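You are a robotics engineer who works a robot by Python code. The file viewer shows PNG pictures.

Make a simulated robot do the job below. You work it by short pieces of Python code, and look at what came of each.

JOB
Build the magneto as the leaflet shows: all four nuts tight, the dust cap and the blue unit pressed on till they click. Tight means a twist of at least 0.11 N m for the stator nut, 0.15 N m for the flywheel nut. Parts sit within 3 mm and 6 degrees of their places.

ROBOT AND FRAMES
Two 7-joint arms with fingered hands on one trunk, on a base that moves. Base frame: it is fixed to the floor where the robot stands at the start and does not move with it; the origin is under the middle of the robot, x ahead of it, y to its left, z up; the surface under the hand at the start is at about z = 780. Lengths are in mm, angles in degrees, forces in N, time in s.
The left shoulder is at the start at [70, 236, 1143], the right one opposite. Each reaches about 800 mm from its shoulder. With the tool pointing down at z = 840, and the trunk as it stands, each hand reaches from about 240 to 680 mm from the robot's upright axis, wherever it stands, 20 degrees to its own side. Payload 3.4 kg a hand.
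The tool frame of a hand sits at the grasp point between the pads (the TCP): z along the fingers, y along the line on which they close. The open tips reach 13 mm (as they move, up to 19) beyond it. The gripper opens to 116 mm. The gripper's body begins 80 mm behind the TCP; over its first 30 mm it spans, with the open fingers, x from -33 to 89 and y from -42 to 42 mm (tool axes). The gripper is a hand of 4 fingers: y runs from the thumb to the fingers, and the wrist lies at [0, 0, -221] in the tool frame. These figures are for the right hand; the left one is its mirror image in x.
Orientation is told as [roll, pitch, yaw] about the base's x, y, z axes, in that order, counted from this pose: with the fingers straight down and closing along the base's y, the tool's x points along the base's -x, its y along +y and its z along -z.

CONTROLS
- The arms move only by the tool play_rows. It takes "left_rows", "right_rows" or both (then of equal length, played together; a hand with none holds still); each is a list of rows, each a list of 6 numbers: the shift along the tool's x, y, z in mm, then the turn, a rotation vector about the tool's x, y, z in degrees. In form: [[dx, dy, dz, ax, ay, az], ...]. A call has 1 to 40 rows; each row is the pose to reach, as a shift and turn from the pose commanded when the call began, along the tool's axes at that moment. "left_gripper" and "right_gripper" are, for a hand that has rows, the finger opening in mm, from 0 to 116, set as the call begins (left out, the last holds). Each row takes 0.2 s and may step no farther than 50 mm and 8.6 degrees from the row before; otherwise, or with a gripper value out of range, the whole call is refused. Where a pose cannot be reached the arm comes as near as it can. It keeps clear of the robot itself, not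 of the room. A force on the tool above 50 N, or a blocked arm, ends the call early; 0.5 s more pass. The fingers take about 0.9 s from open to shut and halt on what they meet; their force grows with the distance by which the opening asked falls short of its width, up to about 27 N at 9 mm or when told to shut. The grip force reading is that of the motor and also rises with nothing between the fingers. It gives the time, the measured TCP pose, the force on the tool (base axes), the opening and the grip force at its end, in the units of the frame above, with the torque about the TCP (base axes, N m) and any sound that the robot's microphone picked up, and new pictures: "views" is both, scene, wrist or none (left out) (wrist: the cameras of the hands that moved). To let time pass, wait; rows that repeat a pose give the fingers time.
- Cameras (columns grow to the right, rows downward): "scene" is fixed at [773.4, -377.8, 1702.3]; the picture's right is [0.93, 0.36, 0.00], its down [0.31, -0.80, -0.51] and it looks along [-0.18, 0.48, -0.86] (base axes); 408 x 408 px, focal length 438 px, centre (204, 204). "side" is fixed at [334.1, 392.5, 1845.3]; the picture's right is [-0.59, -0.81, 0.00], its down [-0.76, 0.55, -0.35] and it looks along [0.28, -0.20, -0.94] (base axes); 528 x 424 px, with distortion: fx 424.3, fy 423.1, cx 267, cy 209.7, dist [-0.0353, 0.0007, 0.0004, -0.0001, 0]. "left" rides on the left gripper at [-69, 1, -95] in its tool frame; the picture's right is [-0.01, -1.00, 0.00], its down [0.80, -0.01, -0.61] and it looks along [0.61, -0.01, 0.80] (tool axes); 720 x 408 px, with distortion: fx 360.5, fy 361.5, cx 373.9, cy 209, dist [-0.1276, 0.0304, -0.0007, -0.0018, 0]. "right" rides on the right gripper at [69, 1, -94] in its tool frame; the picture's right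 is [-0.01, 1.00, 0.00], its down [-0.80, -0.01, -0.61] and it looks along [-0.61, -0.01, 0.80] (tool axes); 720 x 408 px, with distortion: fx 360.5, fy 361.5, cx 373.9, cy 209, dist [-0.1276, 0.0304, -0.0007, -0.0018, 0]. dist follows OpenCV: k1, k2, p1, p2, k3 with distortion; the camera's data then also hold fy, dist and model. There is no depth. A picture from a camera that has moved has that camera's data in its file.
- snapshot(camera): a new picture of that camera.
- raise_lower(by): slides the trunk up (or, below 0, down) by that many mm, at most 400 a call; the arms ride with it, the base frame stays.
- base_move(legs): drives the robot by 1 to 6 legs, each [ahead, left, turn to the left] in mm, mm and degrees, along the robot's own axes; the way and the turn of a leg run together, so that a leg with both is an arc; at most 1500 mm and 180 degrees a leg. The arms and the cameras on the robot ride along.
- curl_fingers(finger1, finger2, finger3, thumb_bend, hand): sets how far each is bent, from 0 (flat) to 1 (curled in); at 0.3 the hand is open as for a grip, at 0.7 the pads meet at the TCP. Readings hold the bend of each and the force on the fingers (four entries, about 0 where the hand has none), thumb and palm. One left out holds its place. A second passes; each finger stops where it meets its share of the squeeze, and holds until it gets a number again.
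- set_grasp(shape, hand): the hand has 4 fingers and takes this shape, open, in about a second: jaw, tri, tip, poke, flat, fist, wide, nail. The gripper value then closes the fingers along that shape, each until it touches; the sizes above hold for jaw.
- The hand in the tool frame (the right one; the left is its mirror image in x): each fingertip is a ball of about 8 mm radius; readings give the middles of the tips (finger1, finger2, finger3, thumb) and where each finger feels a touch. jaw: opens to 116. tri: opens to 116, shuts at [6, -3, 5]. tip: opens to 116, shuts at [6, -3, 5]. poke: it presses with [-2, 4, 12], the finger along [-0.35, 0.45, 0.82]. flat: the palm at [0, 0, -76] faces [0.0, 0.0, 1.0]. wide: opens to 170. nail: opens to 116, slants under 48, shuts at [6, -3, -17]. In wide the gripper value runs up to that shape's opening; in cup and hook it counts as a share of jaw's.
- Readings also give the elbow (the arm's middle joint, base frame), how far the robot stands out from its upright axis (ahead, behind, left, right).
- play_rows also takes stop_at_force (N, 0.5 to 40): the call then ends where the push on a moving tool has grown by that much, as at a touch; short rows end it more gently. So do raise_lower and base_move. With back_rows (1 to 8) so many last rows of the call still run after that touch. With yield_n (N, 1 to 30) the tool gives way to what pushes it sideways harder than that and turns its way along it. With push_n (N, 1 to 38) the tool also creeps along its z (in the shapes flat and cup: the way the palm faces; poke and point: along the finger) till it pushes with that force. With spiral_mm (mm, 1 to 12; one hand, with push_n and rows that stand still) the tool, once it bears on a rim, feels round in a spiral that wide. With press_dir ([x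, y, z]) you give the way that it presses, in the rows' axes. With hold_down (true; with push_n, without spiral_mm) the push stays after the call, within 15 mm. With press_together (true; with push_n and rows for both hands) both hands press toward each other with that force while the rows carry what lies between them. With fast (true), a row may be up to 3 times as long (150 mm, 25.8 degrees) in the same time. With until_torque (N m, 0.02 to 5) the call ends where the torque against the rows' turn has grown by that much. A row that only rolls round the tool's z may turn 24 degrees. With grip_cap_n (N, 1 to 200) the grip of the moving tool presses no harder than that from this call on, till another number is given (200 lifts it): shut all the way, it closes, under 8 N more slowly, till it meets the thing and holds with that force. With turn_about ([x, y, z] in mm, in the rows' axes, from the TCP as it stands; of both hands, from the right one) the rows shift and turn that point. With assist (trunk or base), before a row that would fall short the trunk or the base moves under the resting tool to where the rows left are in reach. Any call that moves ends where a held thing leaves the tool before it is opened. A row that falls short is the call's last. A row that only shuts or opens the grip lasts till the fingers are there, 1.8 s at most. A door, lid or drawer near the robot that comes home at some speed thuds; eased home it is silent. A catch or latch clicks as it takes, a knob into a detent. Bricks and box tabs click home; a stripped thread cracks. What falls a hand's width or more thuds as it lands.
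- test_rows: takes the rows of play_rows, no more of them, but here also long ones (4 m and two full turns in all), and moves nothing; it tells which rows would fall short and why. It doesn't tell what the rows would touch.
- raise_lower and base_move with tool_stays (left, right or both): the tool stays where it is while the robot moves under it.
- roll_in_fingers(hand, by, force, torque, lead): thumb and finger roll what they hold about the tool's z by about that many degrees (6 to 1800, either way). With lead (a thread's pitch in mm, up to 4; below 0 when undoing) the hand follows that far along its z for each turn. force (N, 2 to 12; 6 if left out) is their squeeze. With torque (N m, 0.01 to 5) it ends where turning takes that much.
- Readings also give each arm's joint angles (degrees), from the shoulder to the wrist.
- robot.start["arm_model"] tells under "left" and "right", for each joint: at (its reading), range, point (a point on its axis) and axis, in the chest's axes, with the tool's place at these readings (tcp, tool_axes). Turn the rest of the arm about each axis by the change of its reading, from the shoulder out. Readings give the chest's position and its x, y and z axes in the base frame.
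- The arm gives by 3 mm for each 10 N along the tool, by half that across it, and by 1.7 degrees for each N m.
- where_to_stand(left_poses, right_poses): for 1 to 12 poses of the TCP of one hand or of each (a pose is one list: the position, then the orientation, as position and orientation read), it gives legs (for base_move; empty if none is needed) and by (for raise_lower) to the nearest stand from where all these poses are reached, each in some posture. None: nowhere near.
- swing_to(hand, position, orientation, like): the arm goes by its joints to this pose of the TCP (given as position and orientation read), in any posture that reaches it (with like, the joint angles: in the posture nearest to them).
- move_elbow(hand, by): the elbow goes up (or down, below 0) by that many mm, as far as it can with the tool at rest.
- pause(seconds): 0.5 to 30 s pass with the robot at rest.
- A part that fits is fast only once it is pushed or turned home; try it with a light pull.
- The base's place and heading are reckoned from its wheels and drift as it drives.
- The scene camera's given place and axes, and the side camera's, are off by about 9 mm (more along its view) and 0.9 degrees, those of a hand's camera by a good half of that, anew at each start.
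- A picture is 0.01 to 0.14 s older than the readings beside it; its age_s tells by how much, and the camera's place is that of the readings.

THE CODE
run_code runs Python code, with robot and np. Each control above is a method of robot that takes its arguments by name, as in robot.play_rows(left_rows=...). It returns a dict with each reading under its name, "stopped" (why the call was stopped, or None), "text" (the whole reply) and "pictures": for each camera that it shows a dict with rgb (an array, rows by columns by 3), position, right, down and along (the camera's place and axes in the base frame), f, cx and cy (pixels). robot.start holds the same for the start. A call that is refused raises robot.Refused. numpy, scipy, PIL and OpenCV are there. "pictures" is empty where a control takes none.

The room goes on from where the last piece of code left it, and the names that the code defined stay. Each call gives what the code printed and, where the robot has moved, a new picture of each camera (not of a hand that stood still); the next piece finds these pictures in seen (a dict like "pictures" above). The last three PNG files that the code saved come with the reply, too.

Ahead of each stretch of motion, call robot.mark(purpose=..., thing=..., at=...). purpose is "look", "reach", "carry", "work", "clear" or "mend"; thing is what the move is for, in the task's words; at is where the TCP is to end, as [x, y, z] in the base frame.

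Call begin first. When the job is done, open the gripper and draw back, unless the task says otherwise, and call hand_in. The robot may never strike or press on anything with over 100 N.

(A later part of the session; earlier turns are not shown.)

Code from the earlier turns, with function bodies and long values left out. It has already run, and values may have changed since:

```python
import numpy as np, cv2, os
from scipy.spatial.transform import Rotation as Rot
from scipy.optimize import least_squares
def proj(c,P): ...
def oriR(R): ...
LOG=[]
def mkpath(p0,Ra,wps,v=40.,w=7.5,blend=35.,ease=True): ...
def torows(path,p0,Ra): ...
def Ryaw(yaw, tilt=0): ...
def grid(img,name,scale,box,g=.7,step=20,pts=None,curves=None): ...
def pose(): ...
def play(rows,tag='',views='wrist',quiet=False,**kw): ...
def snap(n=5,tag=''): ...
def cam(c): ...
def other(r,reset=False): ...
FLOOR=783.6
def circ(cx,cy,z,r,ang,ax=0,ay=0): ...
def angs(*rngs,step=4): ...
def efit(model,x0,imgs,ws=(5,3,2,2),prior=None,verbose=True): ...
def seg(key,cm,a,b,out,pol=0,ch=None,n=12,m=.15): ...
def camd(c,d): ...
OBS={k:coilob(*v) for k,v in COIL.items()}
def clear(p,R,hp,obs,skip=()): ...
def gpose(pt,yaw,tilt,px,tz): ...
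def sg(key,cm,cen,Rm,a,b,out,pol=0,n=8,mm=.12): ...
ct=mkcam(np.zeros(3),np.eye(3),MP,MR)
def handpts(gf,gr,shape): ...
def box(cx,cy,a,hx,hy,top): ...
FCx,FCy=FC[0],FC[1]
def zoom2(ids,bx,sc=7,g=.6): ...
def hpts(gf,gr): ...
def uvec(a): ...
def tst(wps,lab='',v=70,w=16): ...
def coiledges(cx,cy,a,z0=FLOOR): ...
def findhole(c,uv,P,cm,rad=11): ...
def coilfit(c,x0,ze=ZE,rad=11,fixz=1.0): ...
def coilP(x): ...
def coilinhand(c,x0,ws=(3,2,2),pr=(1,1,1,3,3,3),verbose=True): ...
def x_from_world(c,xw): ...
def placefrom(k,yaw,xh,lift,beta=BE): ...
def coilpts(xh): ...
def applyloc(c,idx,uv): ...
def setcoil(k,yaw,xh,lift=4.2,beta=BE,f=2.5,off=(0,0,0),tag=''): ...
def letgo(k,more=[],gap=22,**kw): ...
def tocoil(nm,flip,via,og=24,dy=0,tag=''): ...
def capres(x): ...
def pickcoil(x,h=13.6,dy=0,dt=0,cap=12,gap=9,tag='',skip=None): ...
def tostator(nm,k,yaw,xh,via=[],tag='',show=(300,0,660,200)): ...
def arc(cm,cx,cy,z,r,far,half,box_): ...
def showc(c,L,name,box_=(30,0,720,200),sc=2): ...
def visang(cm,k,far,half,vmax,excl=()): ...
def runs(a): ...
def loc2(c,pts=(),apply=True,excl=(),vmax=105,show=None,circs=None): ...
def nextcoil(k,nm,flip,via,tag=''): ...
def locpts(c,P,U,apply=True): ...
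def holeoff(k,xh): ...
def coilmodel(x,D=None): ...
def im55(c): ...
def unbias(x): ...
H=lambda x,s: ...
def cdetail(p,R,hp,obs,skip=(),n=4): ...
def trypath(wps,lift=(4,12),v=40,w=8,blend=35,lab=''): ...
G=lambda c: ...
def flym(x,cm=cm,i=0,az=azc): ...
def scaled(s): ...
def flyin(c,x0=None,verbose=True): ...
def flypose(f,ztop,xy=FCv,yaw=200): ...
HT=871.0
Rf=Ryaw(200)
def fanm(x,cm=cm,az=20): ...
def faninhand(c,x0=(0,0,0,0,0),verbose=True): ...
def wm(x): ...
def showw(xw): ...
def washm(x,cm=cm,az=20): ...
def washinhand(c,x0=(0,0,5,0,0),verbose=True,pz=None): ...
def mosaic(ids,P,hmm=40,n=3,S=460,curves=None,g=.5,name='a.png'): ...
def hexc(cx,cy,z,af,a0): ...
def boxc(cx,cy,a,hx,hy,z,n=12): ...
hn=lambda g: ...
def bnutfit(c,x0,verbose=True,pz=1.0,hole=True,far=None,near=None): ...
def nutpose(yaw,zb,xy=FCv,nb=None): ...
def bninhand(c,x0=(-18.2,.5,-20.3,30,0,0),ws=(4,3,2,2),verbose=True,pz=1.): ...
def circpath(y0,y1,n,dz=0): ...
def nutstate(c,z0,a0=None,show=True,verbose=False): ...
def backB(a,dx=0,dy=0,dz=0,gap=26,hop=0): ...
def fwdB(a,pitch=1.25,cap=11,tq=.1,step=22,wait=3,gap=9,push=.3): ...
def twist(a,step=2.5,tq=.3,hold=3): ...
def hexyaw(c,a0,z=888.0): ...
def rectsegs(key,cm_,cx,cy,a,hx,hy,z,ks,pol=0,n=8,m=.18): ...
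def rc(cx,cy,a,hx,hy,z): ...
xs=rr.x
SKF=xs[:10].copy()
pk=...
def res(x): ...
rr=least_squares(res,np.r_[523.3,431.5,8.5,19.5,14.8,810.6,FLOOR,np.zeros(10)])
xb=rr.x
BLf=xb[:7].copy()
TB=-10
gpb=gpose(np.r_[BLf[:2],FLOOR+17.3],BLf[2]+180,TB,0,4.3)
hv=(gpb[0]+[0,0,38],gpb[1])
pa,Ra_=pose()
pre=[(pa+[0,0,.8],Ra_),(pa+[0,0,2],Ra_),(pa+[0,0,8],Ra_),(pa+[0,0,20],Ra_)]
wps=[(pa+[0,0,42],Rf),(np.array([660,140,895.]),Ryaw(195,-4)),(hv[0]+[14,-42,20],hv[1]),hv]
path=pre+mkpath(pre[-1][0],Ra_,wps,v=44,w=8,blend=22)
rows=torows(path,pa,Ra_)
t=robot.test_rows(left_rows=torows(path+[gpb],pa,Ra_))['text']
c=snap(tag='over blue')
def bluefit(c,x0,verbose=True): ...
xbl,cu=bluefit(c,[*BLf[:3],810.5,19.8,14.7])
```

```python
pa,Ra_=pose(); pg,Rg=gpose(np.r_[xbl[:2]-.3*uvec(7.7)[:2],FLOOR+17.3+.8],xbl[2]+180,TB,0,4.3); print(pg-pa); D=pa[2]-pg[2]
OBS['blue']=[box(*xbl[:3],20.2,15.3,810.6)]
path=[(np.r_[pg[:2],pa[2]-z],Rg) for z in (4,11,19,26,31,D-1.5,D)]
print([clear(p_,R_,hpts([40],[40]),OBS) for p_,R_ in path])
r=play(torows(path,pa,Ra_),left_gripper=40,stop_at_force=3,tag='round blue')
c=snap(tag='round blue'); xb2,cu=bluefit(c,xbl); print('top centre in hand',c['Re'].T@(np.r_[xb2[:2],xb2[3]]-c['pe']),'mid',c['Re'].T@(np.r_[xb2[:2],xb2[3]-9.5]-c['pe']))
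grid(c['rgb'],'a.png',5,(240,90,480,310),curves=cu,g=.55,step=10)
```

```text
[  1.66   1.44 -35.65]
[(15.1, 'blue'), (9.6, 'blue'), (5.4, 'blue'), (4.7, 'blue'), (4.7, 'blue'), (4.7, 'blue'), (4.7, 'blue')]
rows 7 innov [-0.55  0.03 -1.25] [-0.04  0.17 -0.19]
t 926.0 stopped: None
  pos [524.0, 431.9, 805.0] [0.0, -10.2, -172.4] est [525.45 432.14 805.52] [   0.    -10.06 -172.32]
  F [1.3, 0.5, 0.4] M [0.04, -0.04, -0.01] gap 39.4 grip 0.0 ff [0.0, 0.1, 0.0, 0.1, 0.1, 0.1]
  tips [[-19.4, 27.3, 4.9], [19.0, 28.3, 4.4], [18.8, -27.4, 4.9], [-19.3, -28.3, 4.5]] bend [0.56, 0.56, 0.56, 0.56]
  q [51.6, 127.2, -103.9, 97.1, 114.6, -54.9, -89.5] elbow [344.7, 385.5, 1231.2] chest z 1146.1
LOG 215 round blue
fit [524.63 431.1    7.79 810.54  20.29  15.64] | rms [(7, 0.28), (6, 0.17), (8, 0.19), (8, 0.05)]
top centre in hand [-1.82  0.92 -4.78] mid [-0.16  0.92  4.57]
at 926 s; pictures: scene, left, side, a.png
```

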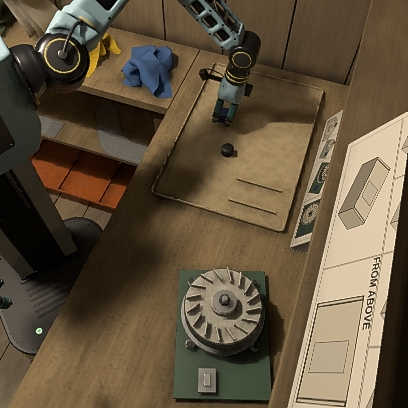

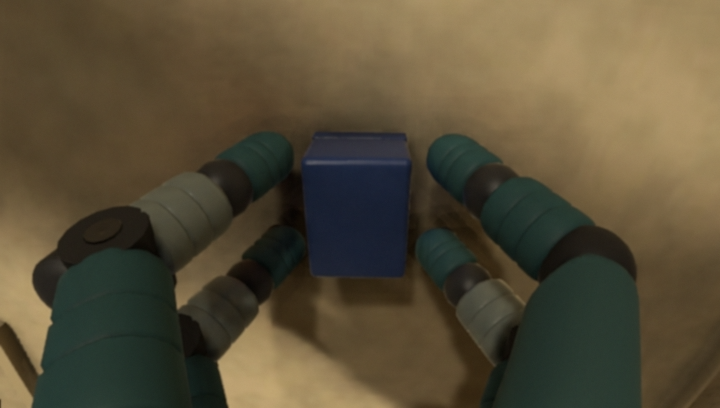

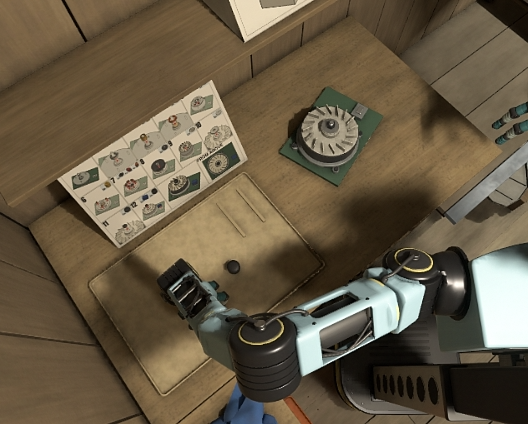

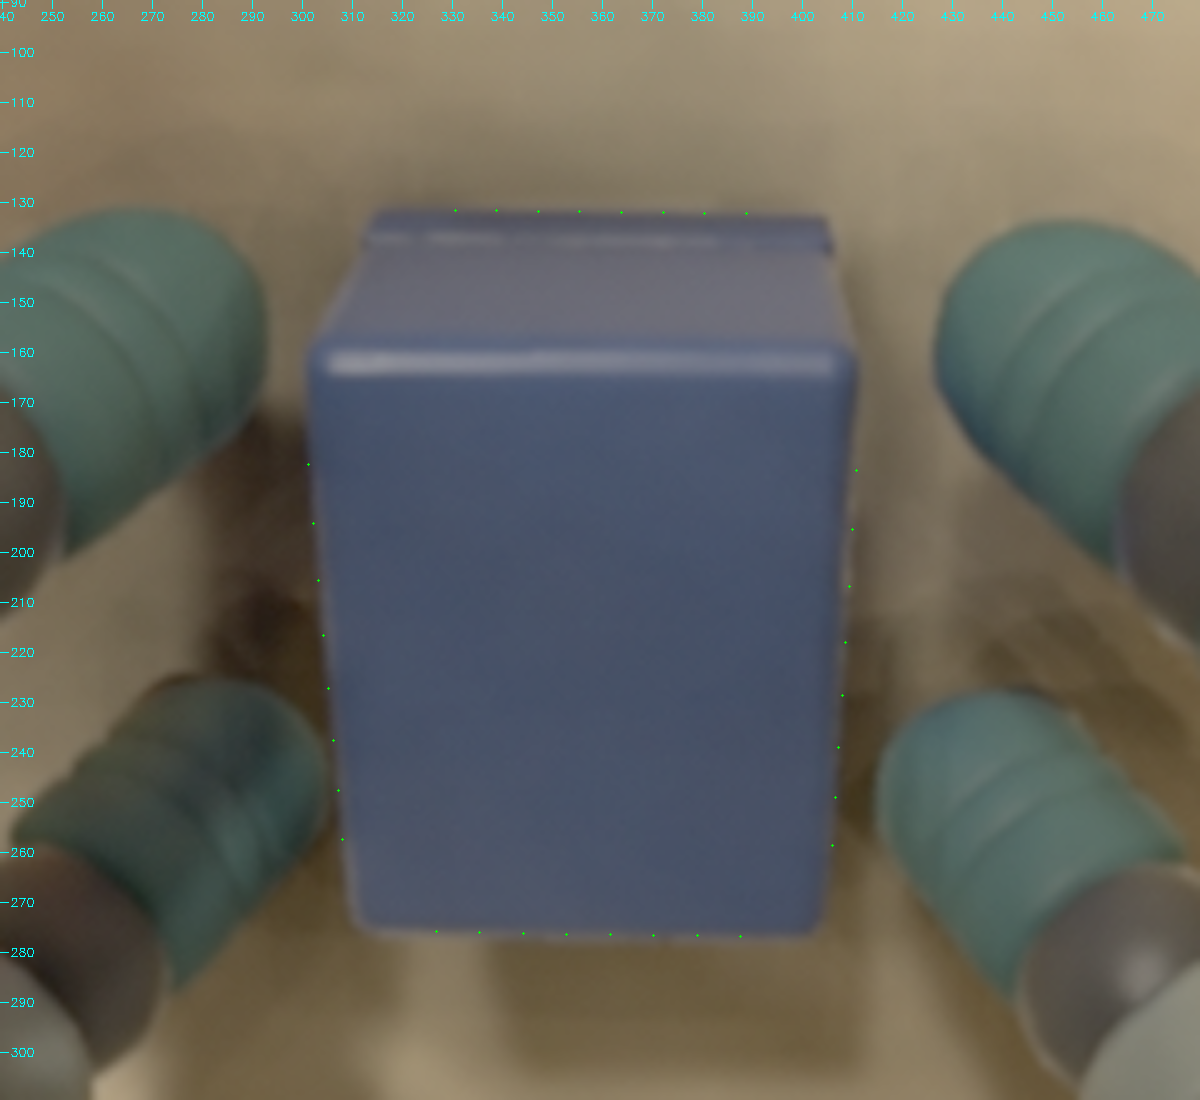

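```python
r=play([[-.3,.7,0,0,0,0]]*3,left_gripper=16,grip_cap_n=22,tag='grip blue')
if min(r['left_finger forces'][i] for i in (0,1,2,4))>3:
    robot.mark(purpose='carry',thing='blue unit',at=[735,-227,828])
    pa,Ra_=pose(); r=play(torows([(pa+[0,0,h],Ra_) for h in (3,10,20)],pa,Ra_),tag='lift blue')
c=snap(tag='blue held')
RB0=Ryaw(180,TB).T@np.eye(3)   # world-aligned unit axes in the tool frame when gripped as planned
def bluemodel(x):
    cen=x[:3]; Rm=RB0@Rot.from_rotvec(np.radians(x[3:6])).as_matrix(); hx,hy,H=20.25,15.3,27.
    return [sg(0,ct,cen,Rm,[hx,-hy,0],[hx,hy,0],[1,0,0],0,8,.15),sg(0,ct,cen,Rm,[-hx+9,hy,0],[hx,hy,0],[0,1,0],0,10,.12),sg(0,ct,cen,Rm,[-hx+9,-hy,0],[hx,-hy,0],[0,-1,0],0,10,.12),
            sg(0,ct,cen,Rm,[-hx,-hy,-H],[-hx,hy,-H],[-1,0,0],0,8,.2),sg(0,ct,cen,Rm,[-hx+.9,-hy,-.3],[-hx+.9,hy,-.3],[-1,0,0],-1,8,.2)]
def blueinhand(c,x0,verbose=True,pr=(3,3,1,2,2,3)):
    x0=np.array(x0,float); return efit(bluemodel,x0,{0:G(c)},ws=(4,3,2,2),prior=lambda x:(x-x0)/np.array(pr)*.5,verbose=verbose)
bh0,_=blueinhand(LOG[215],[-1.8,.9,-4.8,0,0,0],pr=(3,3,.1,.1,.1,3))
bh,cu=blueinhand(c,bh0+[.3,-.7,0,0,0,0]); grid(c['rgb'],'a.png',5,(240,90,480,310),curves=cu,g=.55,step=10)
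```

```text
rows 3 innov [ 0.29  0.27 -1.29] [-0.03  0.11 -0.08]
t 927.5 stopped: None
  pos [524.8, 431.3, 804.2] [0.0, -10.2, -172.4] est [525.32 431.47 805.25] [   0.01  -10.09 -172.34]
  F [0.3, 0.1, -0.3] M [0.04, 0.0, -0.03] gap 29.2 grip 22.3 ff [19.7, 18.8, 18.9, 0.0, 19.5, 0.1]
  tips [[-18.6, 20.4, 4.0], [18.8, 21.0, 4.4], [19.5, -19.8, 4.7], [-19.3, -20.7, 3.2]] bend [0.62, 0.61, 0.62, 0.6]
  q [51.5, 127.3, -103.8, 97.4, 114.5, -54.8, -89.3] elbow [344.5, 385.4, 1229.7] chest z 1146.1
  * left_mean force [-0.13, -0.43, 0.07]
  * left_touch [[-19.0, 15.4, 4.9], [19.4, 15.1, 4.1], [19.6, -14.2, 4.4], [-18.7, -15.3, 2.9]]
  * right_mean force [-0.1, 0.07, 0.32]
rows 3 innov [ 0.09  0.44 -0.63] [-0.02  0.   -0.1 ]
t 928.5 stopped: None
  pos [524.1, 431.8, 824.4] [0.0, -10.1, -172.4] est [525.34 431.56 825.12] [   0.01  -10.09 -172.36]
  F [0.9, -0.5, -1.0] M [-0.03, 0.0, 0.0] gap 29.2 grip 21.8 ff [19.7, 18.7, 18.9, 0.0, 19.5, 0.0]
  tips [[-18.2, 20.2, 4.0], [18.8, 21.0, 4.4], [19.5, -19.8, 4.7], [-19.3, -20.7, 3.2]] bend [0.62, 0.61, 0.62, 0.6]
  q [50.8, 130.2, -100.8, 99.0, 114.7, -57.5, -89.3] elbow [333.1, 382.3, 1243.9] chest z 1146.1
  * left_touch [[-18.5, 16.4, 3.7], [18.5, 15.9, 4.3], [18.9, -14.6, 3.9], [-19.0, -16.4, 2.3]]
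LOG 216 blue held
fit [-3.08  0.85 -6.36 -0.01 -1.13  0.2 ] | rms [(5, 0.32), (10, 0.29), (10, 0.25), (8, 0.08), (8, 0.22)]
fit [-2.29  0.65 -5.28 -0.92 -0.68 -0.86] | rms [(8, 0.12), (10, 0.39), (10, 0.42), (8, 0.11), (8, 0.18)]
at 928 s; pictures: scene, left, side, a.png
```

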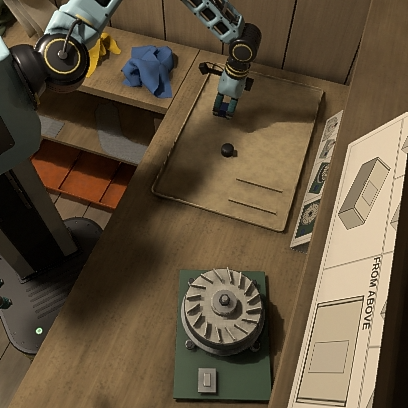

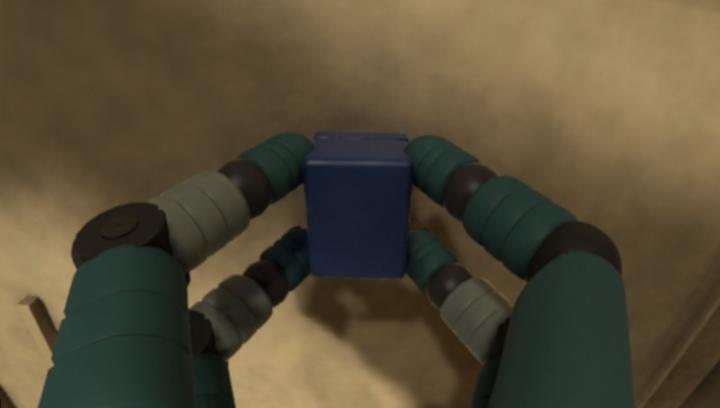

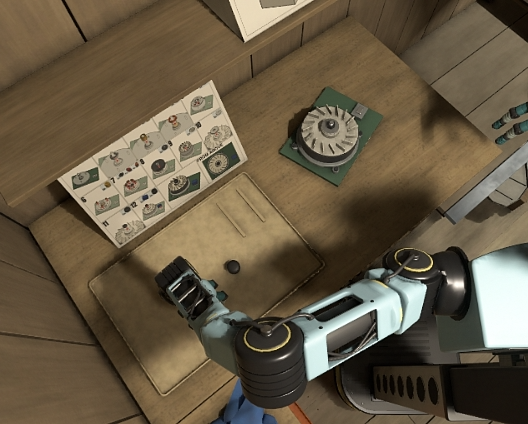

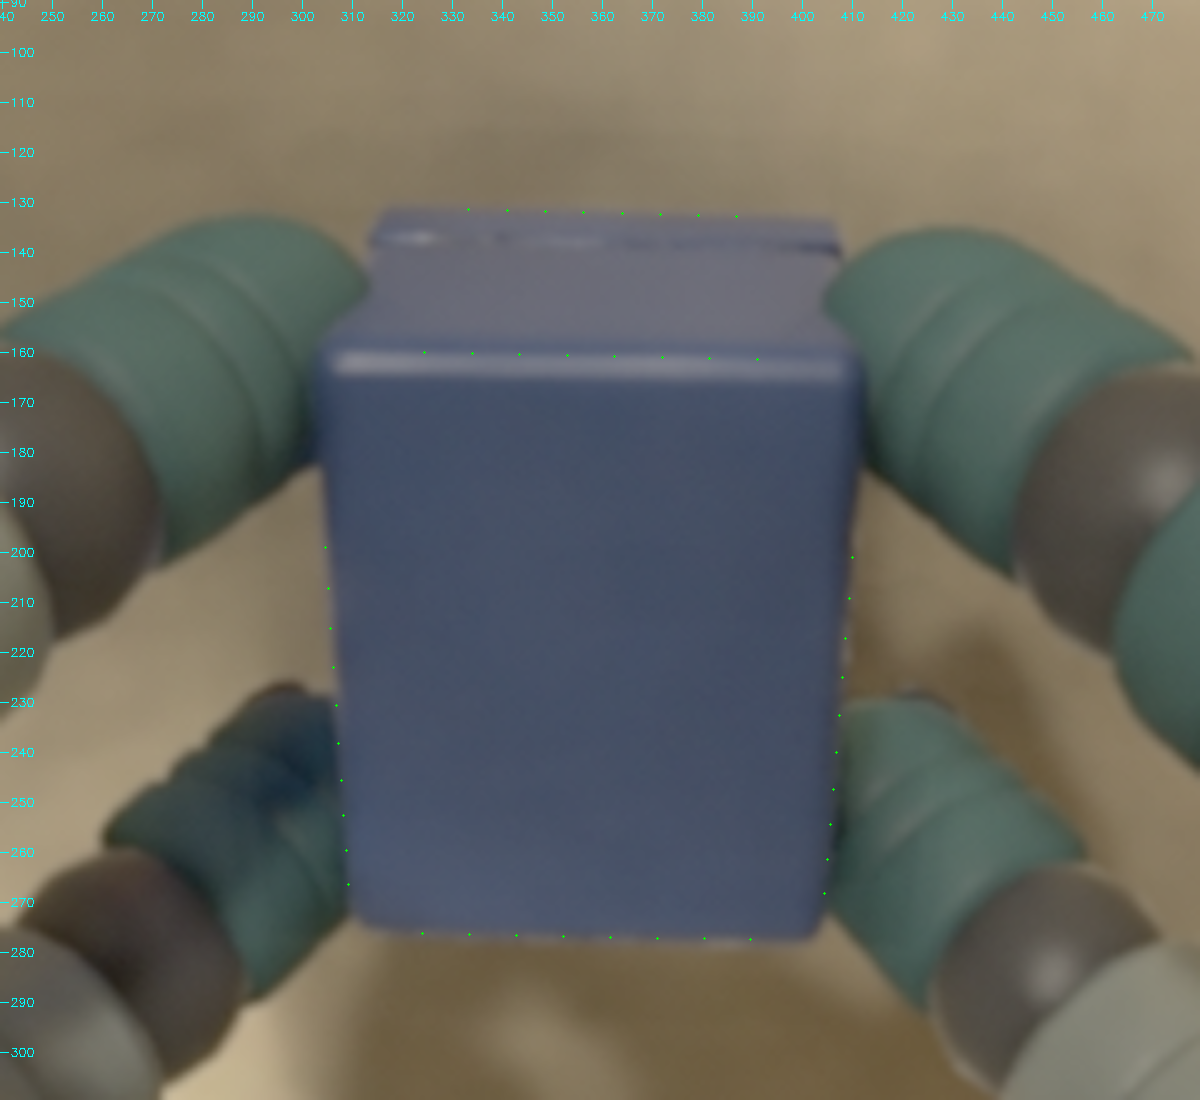

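```python
bh=np.array([-2.15,.5,-5.15,-.3,-.3,-.7])
def bluepose(bh,xy,zb,ax):
    Rm=RB0@Rot.from_rotvec(np.radians(bh[3:6])).as_matrix(); b=bh[:3]+Rm@[0,0,-27]
    R=Rot.from_euler('z',ax,degrees=True).as_matrix()@Rm.T; return np.r_[xy,zb]-R@b,R
def bluepts(bh):
    Rm=RB0@Rot.from_rotvec(np.radians(bh[3:6])).as_matrix(); return np.array([np.r_[bh[:3]+Rm@[a,b,-27],0] for a in (-20,0,20) for b in (-15,0,15)])
hvb=bluepose(bh,SKF[:2],822,110.3); print(hvb[0],oriR(hvb[1]))
OBS.pop('blue',None); pa,Ra_=pose()
wps=[(np.array([555,330,868.]),Ryaw(200,TB)),(np.array([628,-120,905.]),Ryaw(268,TB)),(hvb[0]+[-22,5,30],hvb[1]),hvb]
path=mkpath(pa,Ra_,wps,v=42,w=8,blend=45); hp_=np.r_[hpts([26],[26]),bluepts(bh)]
print([clear(p_,R_,hp_,OBS) for p_,R_ in path])
rows=torows(path,pa,Ra_); t=robot.test_rows(left_rows=torows(path+[bluepose(bh,SKF[:2],795,110.3)],pa,Ra_))['text']; print(t[:300])
```

```text
[ 733.35 -224.87  843.55] [ -0.31 -10.3  -68.95]
[(57.5, 'cap'), (37.0, 'cap'), (33.0, 'cap'), (42.4, 'cap'), (49.0, 'cap'), (71.2, 'cap'), (68.1, 'rim'), (67.1, 'rim'), (70.6, 'rim'), (86.0, 'rim'), (61.1, 'blades'), (35.2, 'blades'), (18.8, 'blades'), (11.6, 'blades'), (9.4, 'blades'), (1.7, 'blades'), (-3.2, 'blades'), (8.1, 'blades'), (15.9, 'blades'), (9.5, 'sock')]
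every row is in reach
left fingertips at the last pose, as now bent (base frame): [[759.0, -235.0, 816.0], [747.0, -200.0, 809.0], [709.0, -215.0, 810.0], [722.0, -249.0, 817.0]]
at 928 s; pictures: scene, side
```

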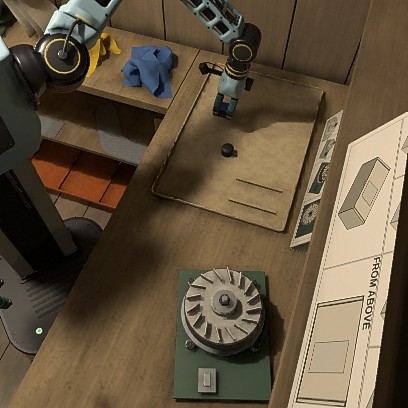

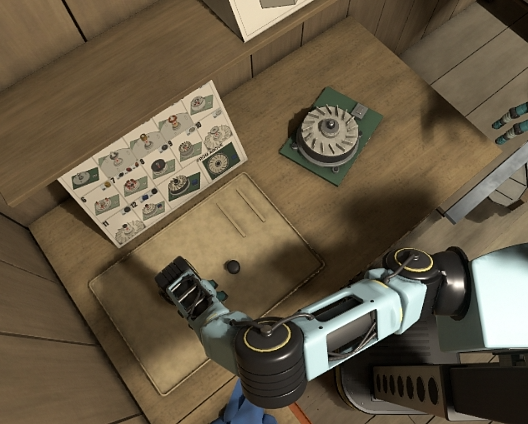

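```python
wps=[(np.array([555,330,868.]),Ryaw(200,TB)),(np.array([600,-70,900.]),Ryaw(260,TB)),(np.array([640,-205,903.]),Ryaw(282,TB)),(hvb[0]+[-14,-6,30],hvb[1]),hvb]
path=mkpath(pa,Ra_,wps,v=42,w=8,blend=45); cl=[clear(p_,R_,hp_,OBS)[0] for p_,R_ in path]; print(cl)
t=robot.test_rows(left_rows=torows(path+[bluepose(bh,SKF[:2],795,110.3)],pa,Ra_))['text']; print(t[:100])
if min(cl[:-1])>14 and 'every row' in t:
    r=play(torows(path,pa,Ra_),tag='blue over socket')
    c=snap(tag='blue over socket'); cm=cam(c); bh2,cu=blueinhand(c,bh,pr=(3,3,.3,.5,.5,2))
    cur=[proj(cm,boxc(*SKF[:5],806.7,n=16)),proj(cm,boxc(*SKF[:3],SKF[7],SKF[8],812.5,n=8))]
    grid(c['rgb'],'a.png',5,(240,70,480,290),curves=cur,g=.7,step=10)
```

```text
[57.5, 37.1, 32.9, 42.3, 48.9, 71.2, 68.0, 66.7, 70.1, 85.3, 69.9, 47.1, 32.0, 18.0, 14.5, 18.1, 24.2, 22.4, 22.5, 17.8, 9.5]
every row is in reach
left fingertips at the last pose, as now bent (base frame): [[759.0, -235.0, 8
rows 21 innov [ 1.91 -0.38  0.28] [-0.12  0.02 -0.07]
t 933.8 stopped: None
  pos [734.7, -225.1, 844.1] [-0.4, -10.4, -69.0] est [ 734.11 -225.02  843.66] [ -0.33 -10.34 -68.97]
  F [-0.4, -0.8, -0.3] M [-0.01, -0.02, -0.02] gap 29.9 grip 22.0 ff [19.1, 18.6, 18.6, 0.0, 19.2, 0.1]
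  tips [[-18.2, 20.2, 4.0], [18.8, 21.0, 4.4], [19.5, -19.8, 4.7], [-19.3, -20.7, 3.2]] bend [0.62, 0.62, 0.62, 0.6]
  q [61.3, 24.8, -49.7, 59.5, 55.8, -87.3, 80.3] elbow [544.9, 62.6, 1039.8] chest z 1146.5
  * left_touch [[-19.4, 16.3, 3.8], [19.0, 16.1, 3.6], [18.5, -15.0, 4.0], [-19.5, -15.1, 2.4]]
LOG 217 blue over socket
fit [-2.16  0.56 -5.37 -0.37 -0.34 -0.87] | rms [(8, 0.28), (9, 0.22), (7, 0.12), (8, 0.43), (7, 0.29)]
at 934 s; pictures: scene, left, side, a.png
```

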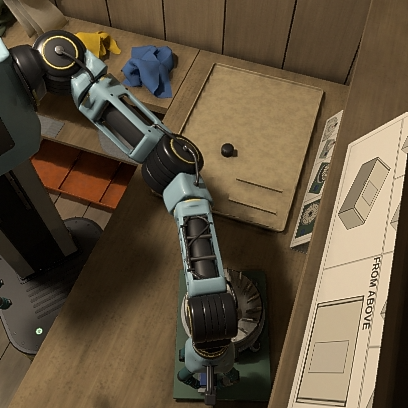

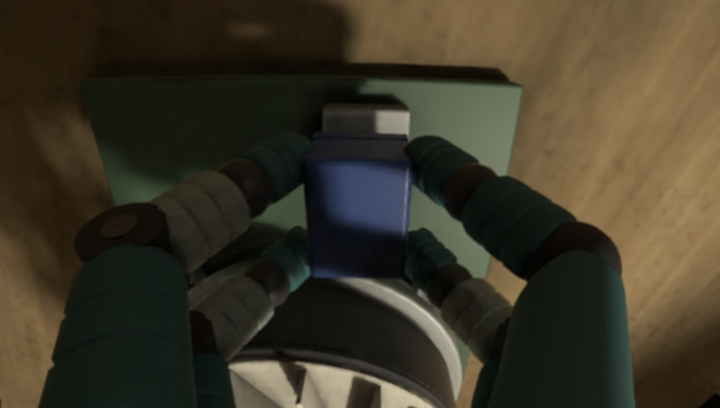

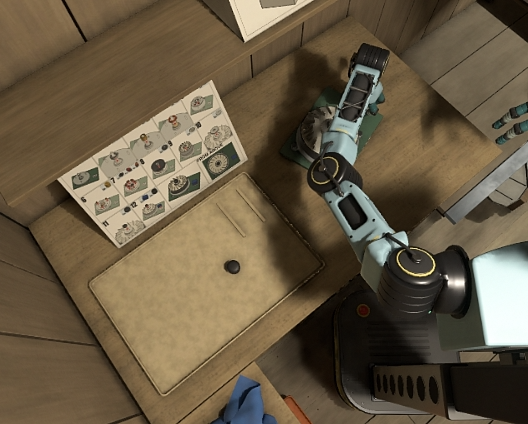

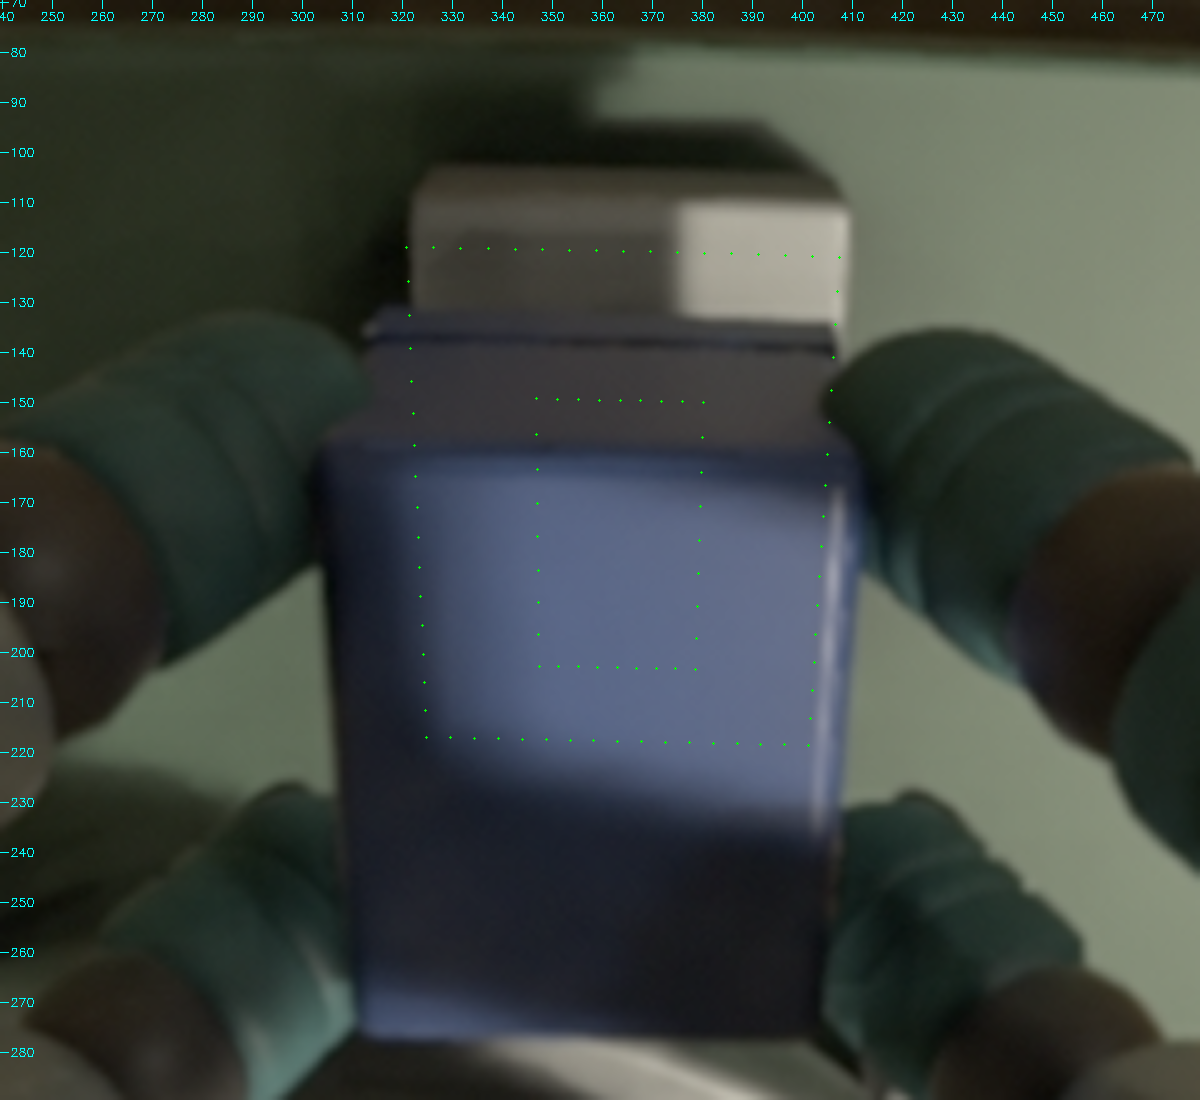

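```python
def pix(o,p_): return (np.array(p_)+.5)/o[2]-.5+o[:2]
pk={181:((-30,-17,2.53),[(86,132),(321,121),(396,315),(187,321)],[(356,106)],[(149,202),(270,199),(301,275),(184,278)]),
    201:((583,-36,2.50),[(98,179),(96,354),(317,288)],[(62,166)],[(173,228),(171,297),(297,258),(306,184)]),
    11:((25,93,3.03),[(82,182),(259,94),(394,263),(220,330)],[(294,67),(421,231)],[(146,235),(239,186),(292,254),(198,291)]),
    13:((77,69,3.59),[(80,181),(274,82),(396,268),(208,341)],[(304,66),(421,239)],[(146,228),(248,179),(297,252),(196,293)]),
    217:((0,0,1.),[(321.8,108.7),(409.7,110.6)],[(326,102.3),(405.5,103.8)],[])}
def res(x,wz=0):
    o=[]
    for j,(i,(o_,pt,pb,kt)) in enumerate(pk.items()):
        d=x[10+6*j:16+6*j]; cm_=camd(LOG[i],d)
        for pts,C in ((pt,rc(x[0],x[1],x[2],x[3],x[4],x[5])),(pb,rc(x[0],x[1],x[2],x[3],x[4],x[6])),(kt,rc(x[0],x[1],x[2],x[7],x[8],x[9]))):
            U=proj(cm_,C)
            for p_ in pts:
                dd=U-pix(np.array(o_,float),p_); o.append(dd[np.argmin(np.linalg.norm(dd,axis=1))]*2)
        o.append(d/np.array([1,1,1,.2,.2,.2]))
    o.append([(x[6]-792.5)*wz]); return np.concatenate(o)
for wz in (0,1):
    rr=least_squares(res,np.r_[SKF,np.zeros(30)],args=(wz,)); xs=rr.x; print(xs[:10].round(2),xs[-6:].round(2),np.sqrt(np.mean(rr.fun**2)))
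cur=[proj(cm,circ(FCx,FCy,HT-18.4,78.4,angs((200,360),step=2))),proj(cm,circ(FCx,FCy,812.5,86.15,angs((200,360),step=2))),proj(cm,boxc(729.3,-124.7,20.3,94,131,792.5,n=60))]
grid(c['rgb'],'a.png',2,(0,0,720,408),curves=cur,g=.55,step=40)
```

```text
[ 734.99 -228.09  110.31   21.45   16.69  804.59  794.24   11.39    6.39  810.46] [ 0.    0.89  0.72  0.08  0.07 -0.04] 0.9406647127990218
[ 735.14 -228.41  110.31   21.51   16.75  803.79  793.37   11.43    6.42  809.68] [ 0.2   0.4   0.5   0.07  0.07 -0.04] 0.9477719220508972
at 934 s; pictures: a.png
```

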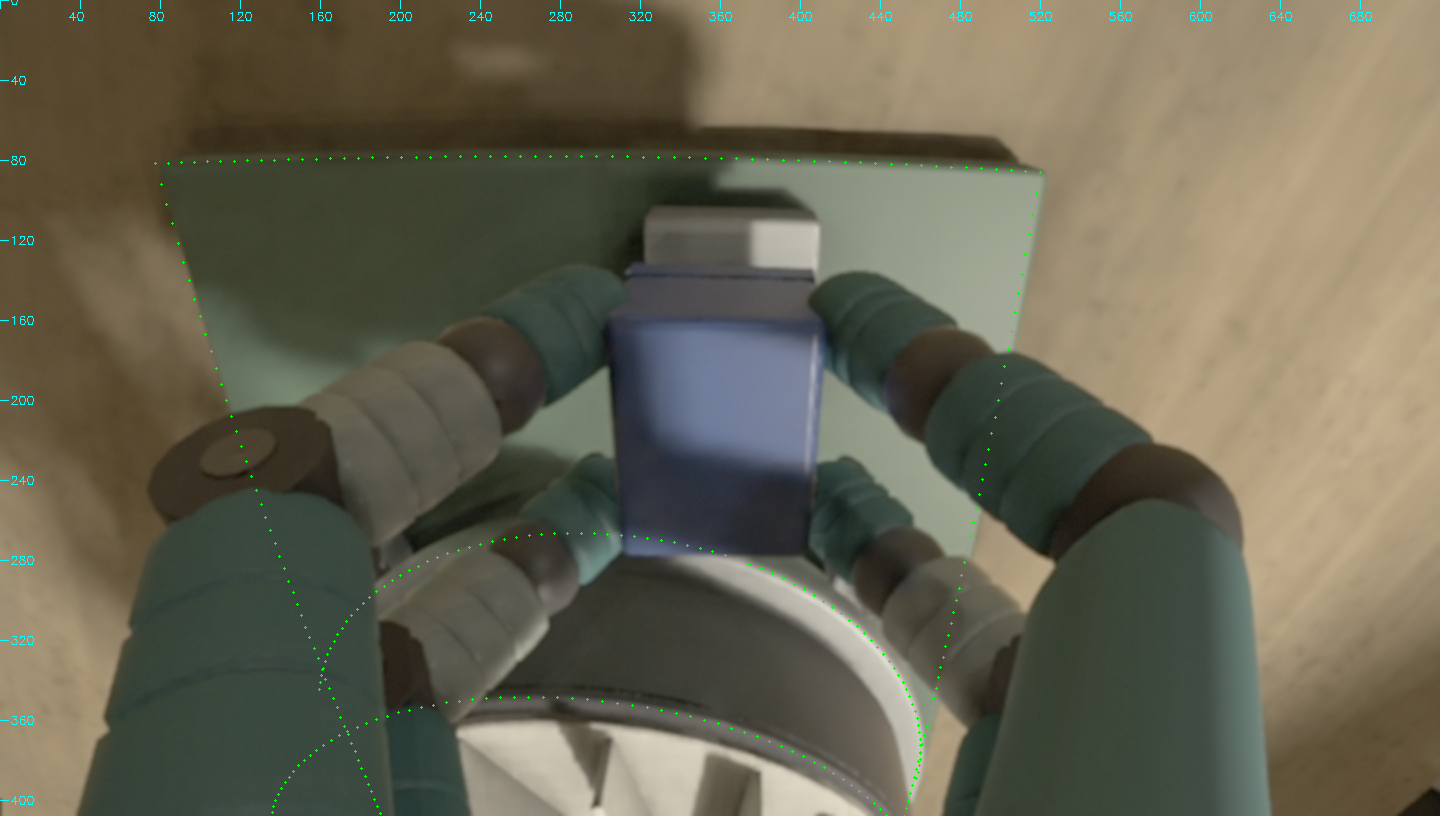

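```python
rr=least_squares(res,np.r_[SKF,np.zeros(30)],args=(.4,)); SK2=rr.x[:10].copy(); dz_=rr.x[-4]; print(SK2.round(2),dz_)
zt=SK2[5]-dz_
def sm(x):
    u_,v_=uvec(x[2]),uvec(x[2]+90); C=np.array([x[0],x[1],zt]); hx,hy=SK2[3],SK2[4]
    return [seg(0,cm,C-hx*u_-hy*v_,C-hx*u_+hy*v_,-u_,0,n=14,m=.08),seg(0,cm,C-hx*u_-hy*v_,C-(hx-8)*u_-hy*v_,-v_,0,n=6,m=.15),seg(0,cm,C-hx*u_+hy*v_,C-(hx-8)*u_+hy*v_,v_,0,n=6,m=.15)]
xsk,cu=efit(sm,[735,-228.8,110.3],{0:G(c)},ws=(3,2,2),prior=lambda x:[(x[2]-110.3)*1.])
bh=np.array([-2.15,.55,-5.25,-.3,-.3,-.85])
pa,Ra_=pose(); pg,Rg=bluepose(bh,xsk[:2],zt-1.5,xsk[2]); print(pg-pa,oriR(Rg)); D=pa[2]-pg[2]
grid(c['rgb'],'b.png',8,(300,90,430,150),curves=cu,g=.7,step=10)
path=[(np.r_[pa[:2]*.3+pg[:2]*.7,pa[2]-2],Rg)]+[(np.r_[pg[:2],pa[2]-z],Rg) for z in (5,8,10,11.5,13,14.5,16,17.5,19,D)]
r=play(torows(path,pa,Ra_),stop_at_force=4,tag='blue onto key')
c=snap(tag='blue on key'); cm=cam(c)
Rm=RB0@Rot.from_rotvec(np.radians(bh[3:6])).as_matrix(); print('bottom z',(c['pe']+c['Re']@(bh[:3]+Rm@[0,0,-27])).round(2))
grid(c['rgb'],'a.png',5,(240,70,480,290),g=.6,step=10)
```

```text
[ 735.03 -228.18  110.31   21.47   16.71  804.37  794.     11.4     6.4   810.24] 0.6641822433810127
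fit [ 734.71 -228.98  110.36] | rms [(14, 0.38), (2, 1.38), (6, 0.15)]
[ -0.36  -3.07 -20.  ] [ -0.31 -10.3  -68.74]
rows 11 innov [0.55 0.59 2.57] [-0.03  0.05  0.27]
t 936.7 stopped: stopped in row 11 (left hand): the force on the tool changed by as much as was asked; the commanded pose now lies on the row's line, as far along as the tool got
  pos [733.9, -227.7, 826.5] [-0.3, -10.3, -68.5] est [ 734.3  -227.5   826.23] [ -0.37 -10.3  -68.46]
  F [1.8, -0.2, -1.2] M [0.09, -0.06, -0.02] gap 28.2 grip 21.9 ff [18.2, 18.5, 18.7, 0.0, 17.1, 0.1]
  tips [[-18.6, 18.2, 3.0], [19.0, 19.2, 3.3], [19.4, -18.7, 2.9], [-18.2, -18.8, 3.1]] bend [0.63, 0.63, 0.63, 0.6]
  q [60.3, 23.6, -50.1, 57.3, 54.8, -85.3, 80.2] elbow [540.1, 57.3, 1031.9] chest z 1146.5
  * left_touch [[-18.4, 16.0, 3.3], [18.8, 16.0, 2.6], [19.1, -14.6, 3.4], [-18.5, -16.7, 2.7]]
  * heard snap
  * stopped in row 11 (left hand) the force on the tool changed by as much as was asked; the commanded pose now lies on the row's line, as far along as the tool got
LOG 218 blue on key
bottom z [ 735.25 -228.4   804.77]
at 937 s; pictures: scene, left, side, b.png, a.png
```

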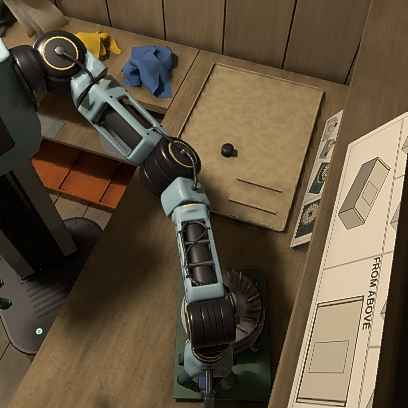

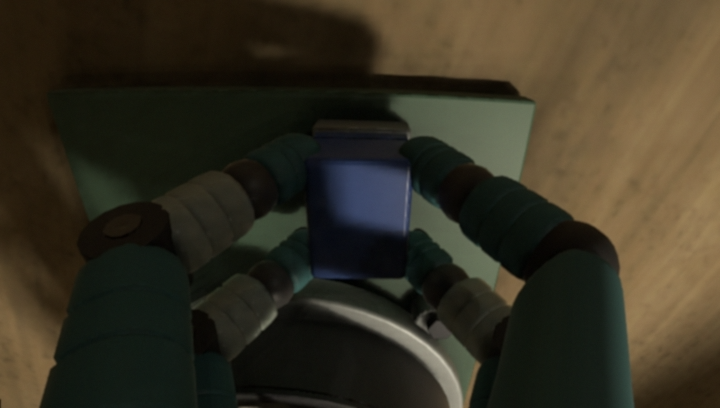

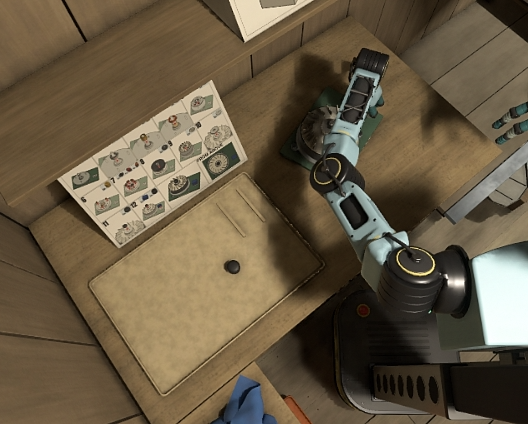

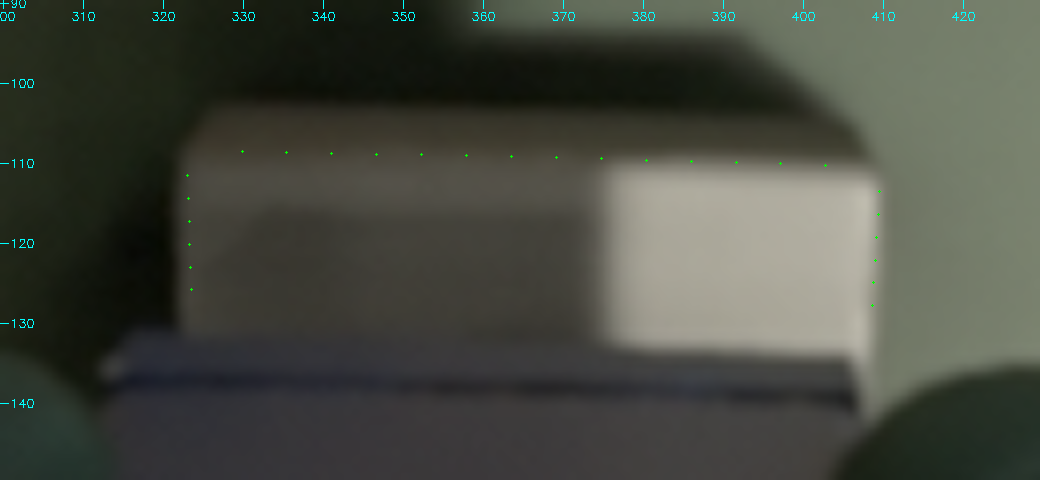

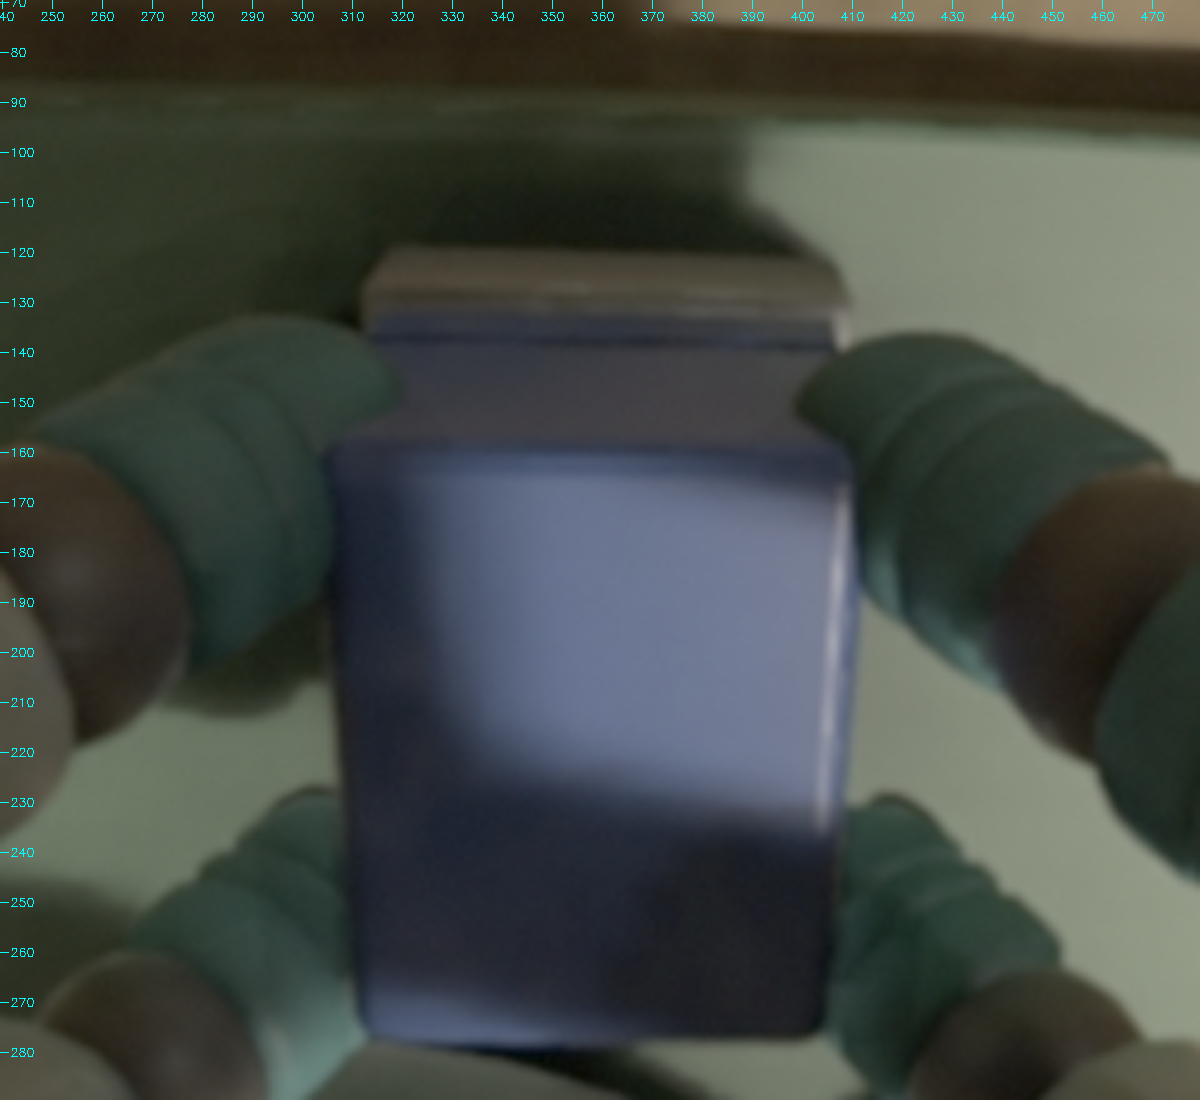

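```python
robot.mark(purpose='work',thing='blue unit',at=[734,-228,826])
pa,Ra_=pose()
r=play(torows([(pa-[0,0,h],Ra_) for h in (1.5,3,3.6,3.6)],pa,Ra_),tag='press blue',views='none')
pa2,_=pose(); r=play(torows([(pa+[0,0,h],Ra_) for h in (-1.5,0,.6,1.2,1.2,1.2)],pa2,Ra_),tag='pull blue')
c=snap(n=3,tag='blue pulled'); zoom2([218,len(LOG)-1],(290,100,430,190),sc=5)
```

```text
rows 4 innov [-0.4  -0.2   3.67] [-0.12 -0.23  0.09]
t 937.6 stopped: None
  pos [733.9, -227.7, 826.3] [-0.2, -10.5, -68.4] est [ 734.16 -227.57  823.85] [ -0.31 -10.37 -68.44]
  F [1.7, -1.8, 6.6] M [0.02, -0.02, 0.03] gap 27.9 grip 22.0 ff [18.5, 18.8, 19.1, 0.0, 16.6, 0.1]
  tips [[-18.6, 18.2, 3.0], [19.0, 19.2, 3.3], [19.4, -18.7, 2.9], [-18.2, -18.8, 3.1]] bend [0.63, 0.63, 0.63, 0.61]
  q [60.2, 23.5, -50.0, 57.1, 54.8, -85.0, 80.0] elbow [540.1, 57.3, 1031.9] chest z 1147.9
  * left_touch [[-19.0, 15.8, 3.3], [19.1, 16.8, 3.9], [18.9, -15.4, 3.1], [-19.7, -16.3, 2.5]]
rows 6 innov [ 0.02  0.01 -1.21] [-0.1   0.04  0.02]
t 938.9 stopped: None
  pos [733.9, -227.7, 826.5] [-0.3, -10.5, -68.4] est [ 734.3  -227.5   826.94] [ -0.34 -10.4  -68.42]
  F [1.4, -1.8, -0.5] M [-0.02, -0.01, 0.0] gap 27.9 grip 22.1 ff [17.8, 18.1, 18.9, 0.0, 16.4, 0.0]
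  tips [[-18.6, 18.2, 3.0], [19.0, 19.2, 3.3], [19.4, -18.7, 2.9], [-18.2, -18.8, 3.1]] bend [0.63, 0.63, 0.63, 0.61]
  q [60.2, 23.6, -49.9, 57.4, 54.8, -85.2, 80.1] elbow [539.2, 60.4, 1031.6] chest z 1146.4
  * left_mean force [1.44, -0.76, -0.38]
  * left_touch [[-19.4, 16.1, 3.6], [18.7, 16.5, 2.5], [19.1, -15.6, 2.9], [-19.1, -16.1, 3.5]]
  * right_mean force [-0.09, 0.76, 0.43]
LOG 219 blue pulled
at 939 s; pictures: scene, side, a.png
```

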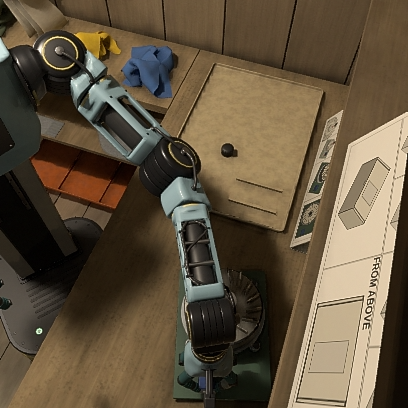

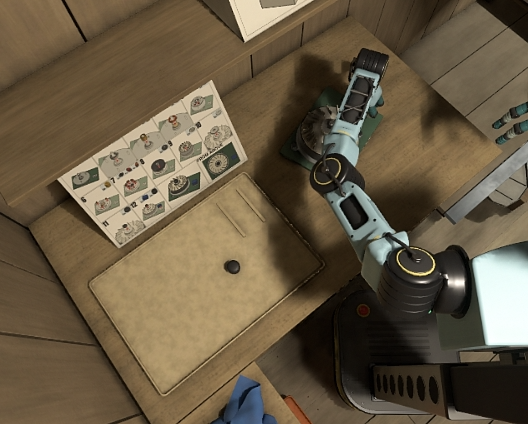

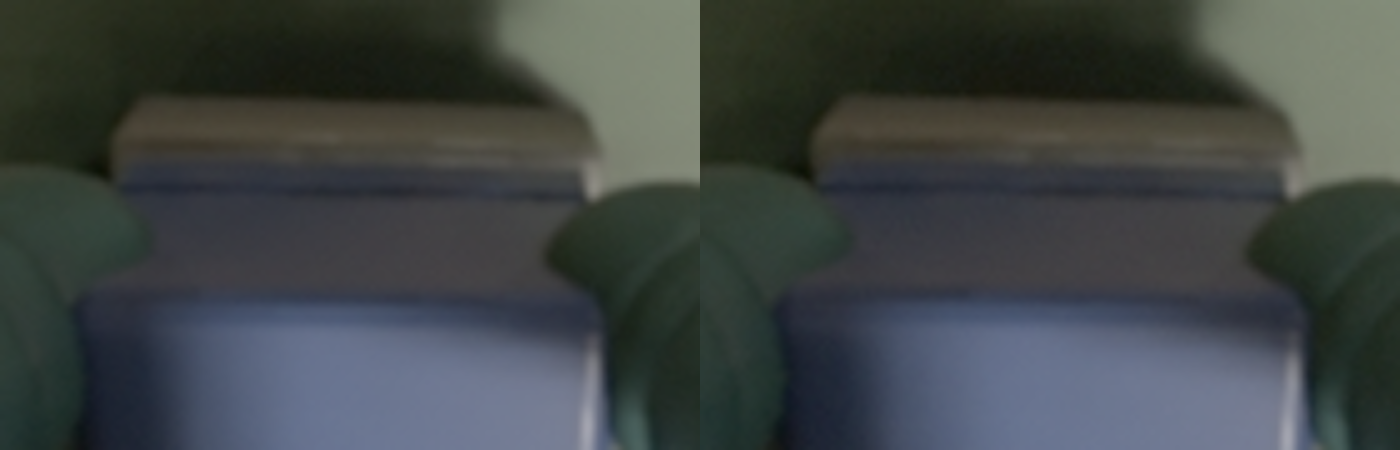

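```python
pa,Ra_=pose(); r=play(torows([(pa+[0,0,h],Ra_) for h in (1,2,2,2)],pa,Ra_),tag='pull blue 2')
c=snap(n=3,tag='blue pulled'); zoom2([218,len(LOG)-1],(290,100,430,190),sc=5)
```

```text
rows 4 innov [ 0.12  0.06 -2.5 ] [-0.    0.07  0.01]
t 939.8 stopped: None
  pos [734.0, -227.6, 826.7] [-0.3, -10.4, -68.4] est [ 734.33 -227.48  828.23] [ -0.36 -10.39 -68.42]
  F [0.5, -1.3, -4.9] M [0.02, 0.03, 0.04] gap 27.9 grip 21.5 ff [17.2, 17.5, 18.7, 0.1, 16.3, 0.0]
  tips [[-18.6, 18.2, 3.0], [19.0, 19.2, 3.3], [19.4, -18.7, 2.9], [-18.2, -18.8, 3.1]] bend [0.63, 0.63, 0.63, 0.61]
  q [60.2, 23.7, -49.8, 57.6, 54.8, -85.4, 80.2] elbow [539.2, 60.4, 1031.6] chest z 1147.7
  * left_mean force [0.4, -0.78, -4.89]
  * left_touch [[-18.8, 15.9, 3.0], [19.7, 16.1, 3.2], [18.5, -14.8, 3.1], [-19.4, -15.5, 3.9]]
  * right_mean force [0.17, -0.05, 0.09]
LOG 220 blue pulled
at 940 s; pictures: scene, side, a.png
```

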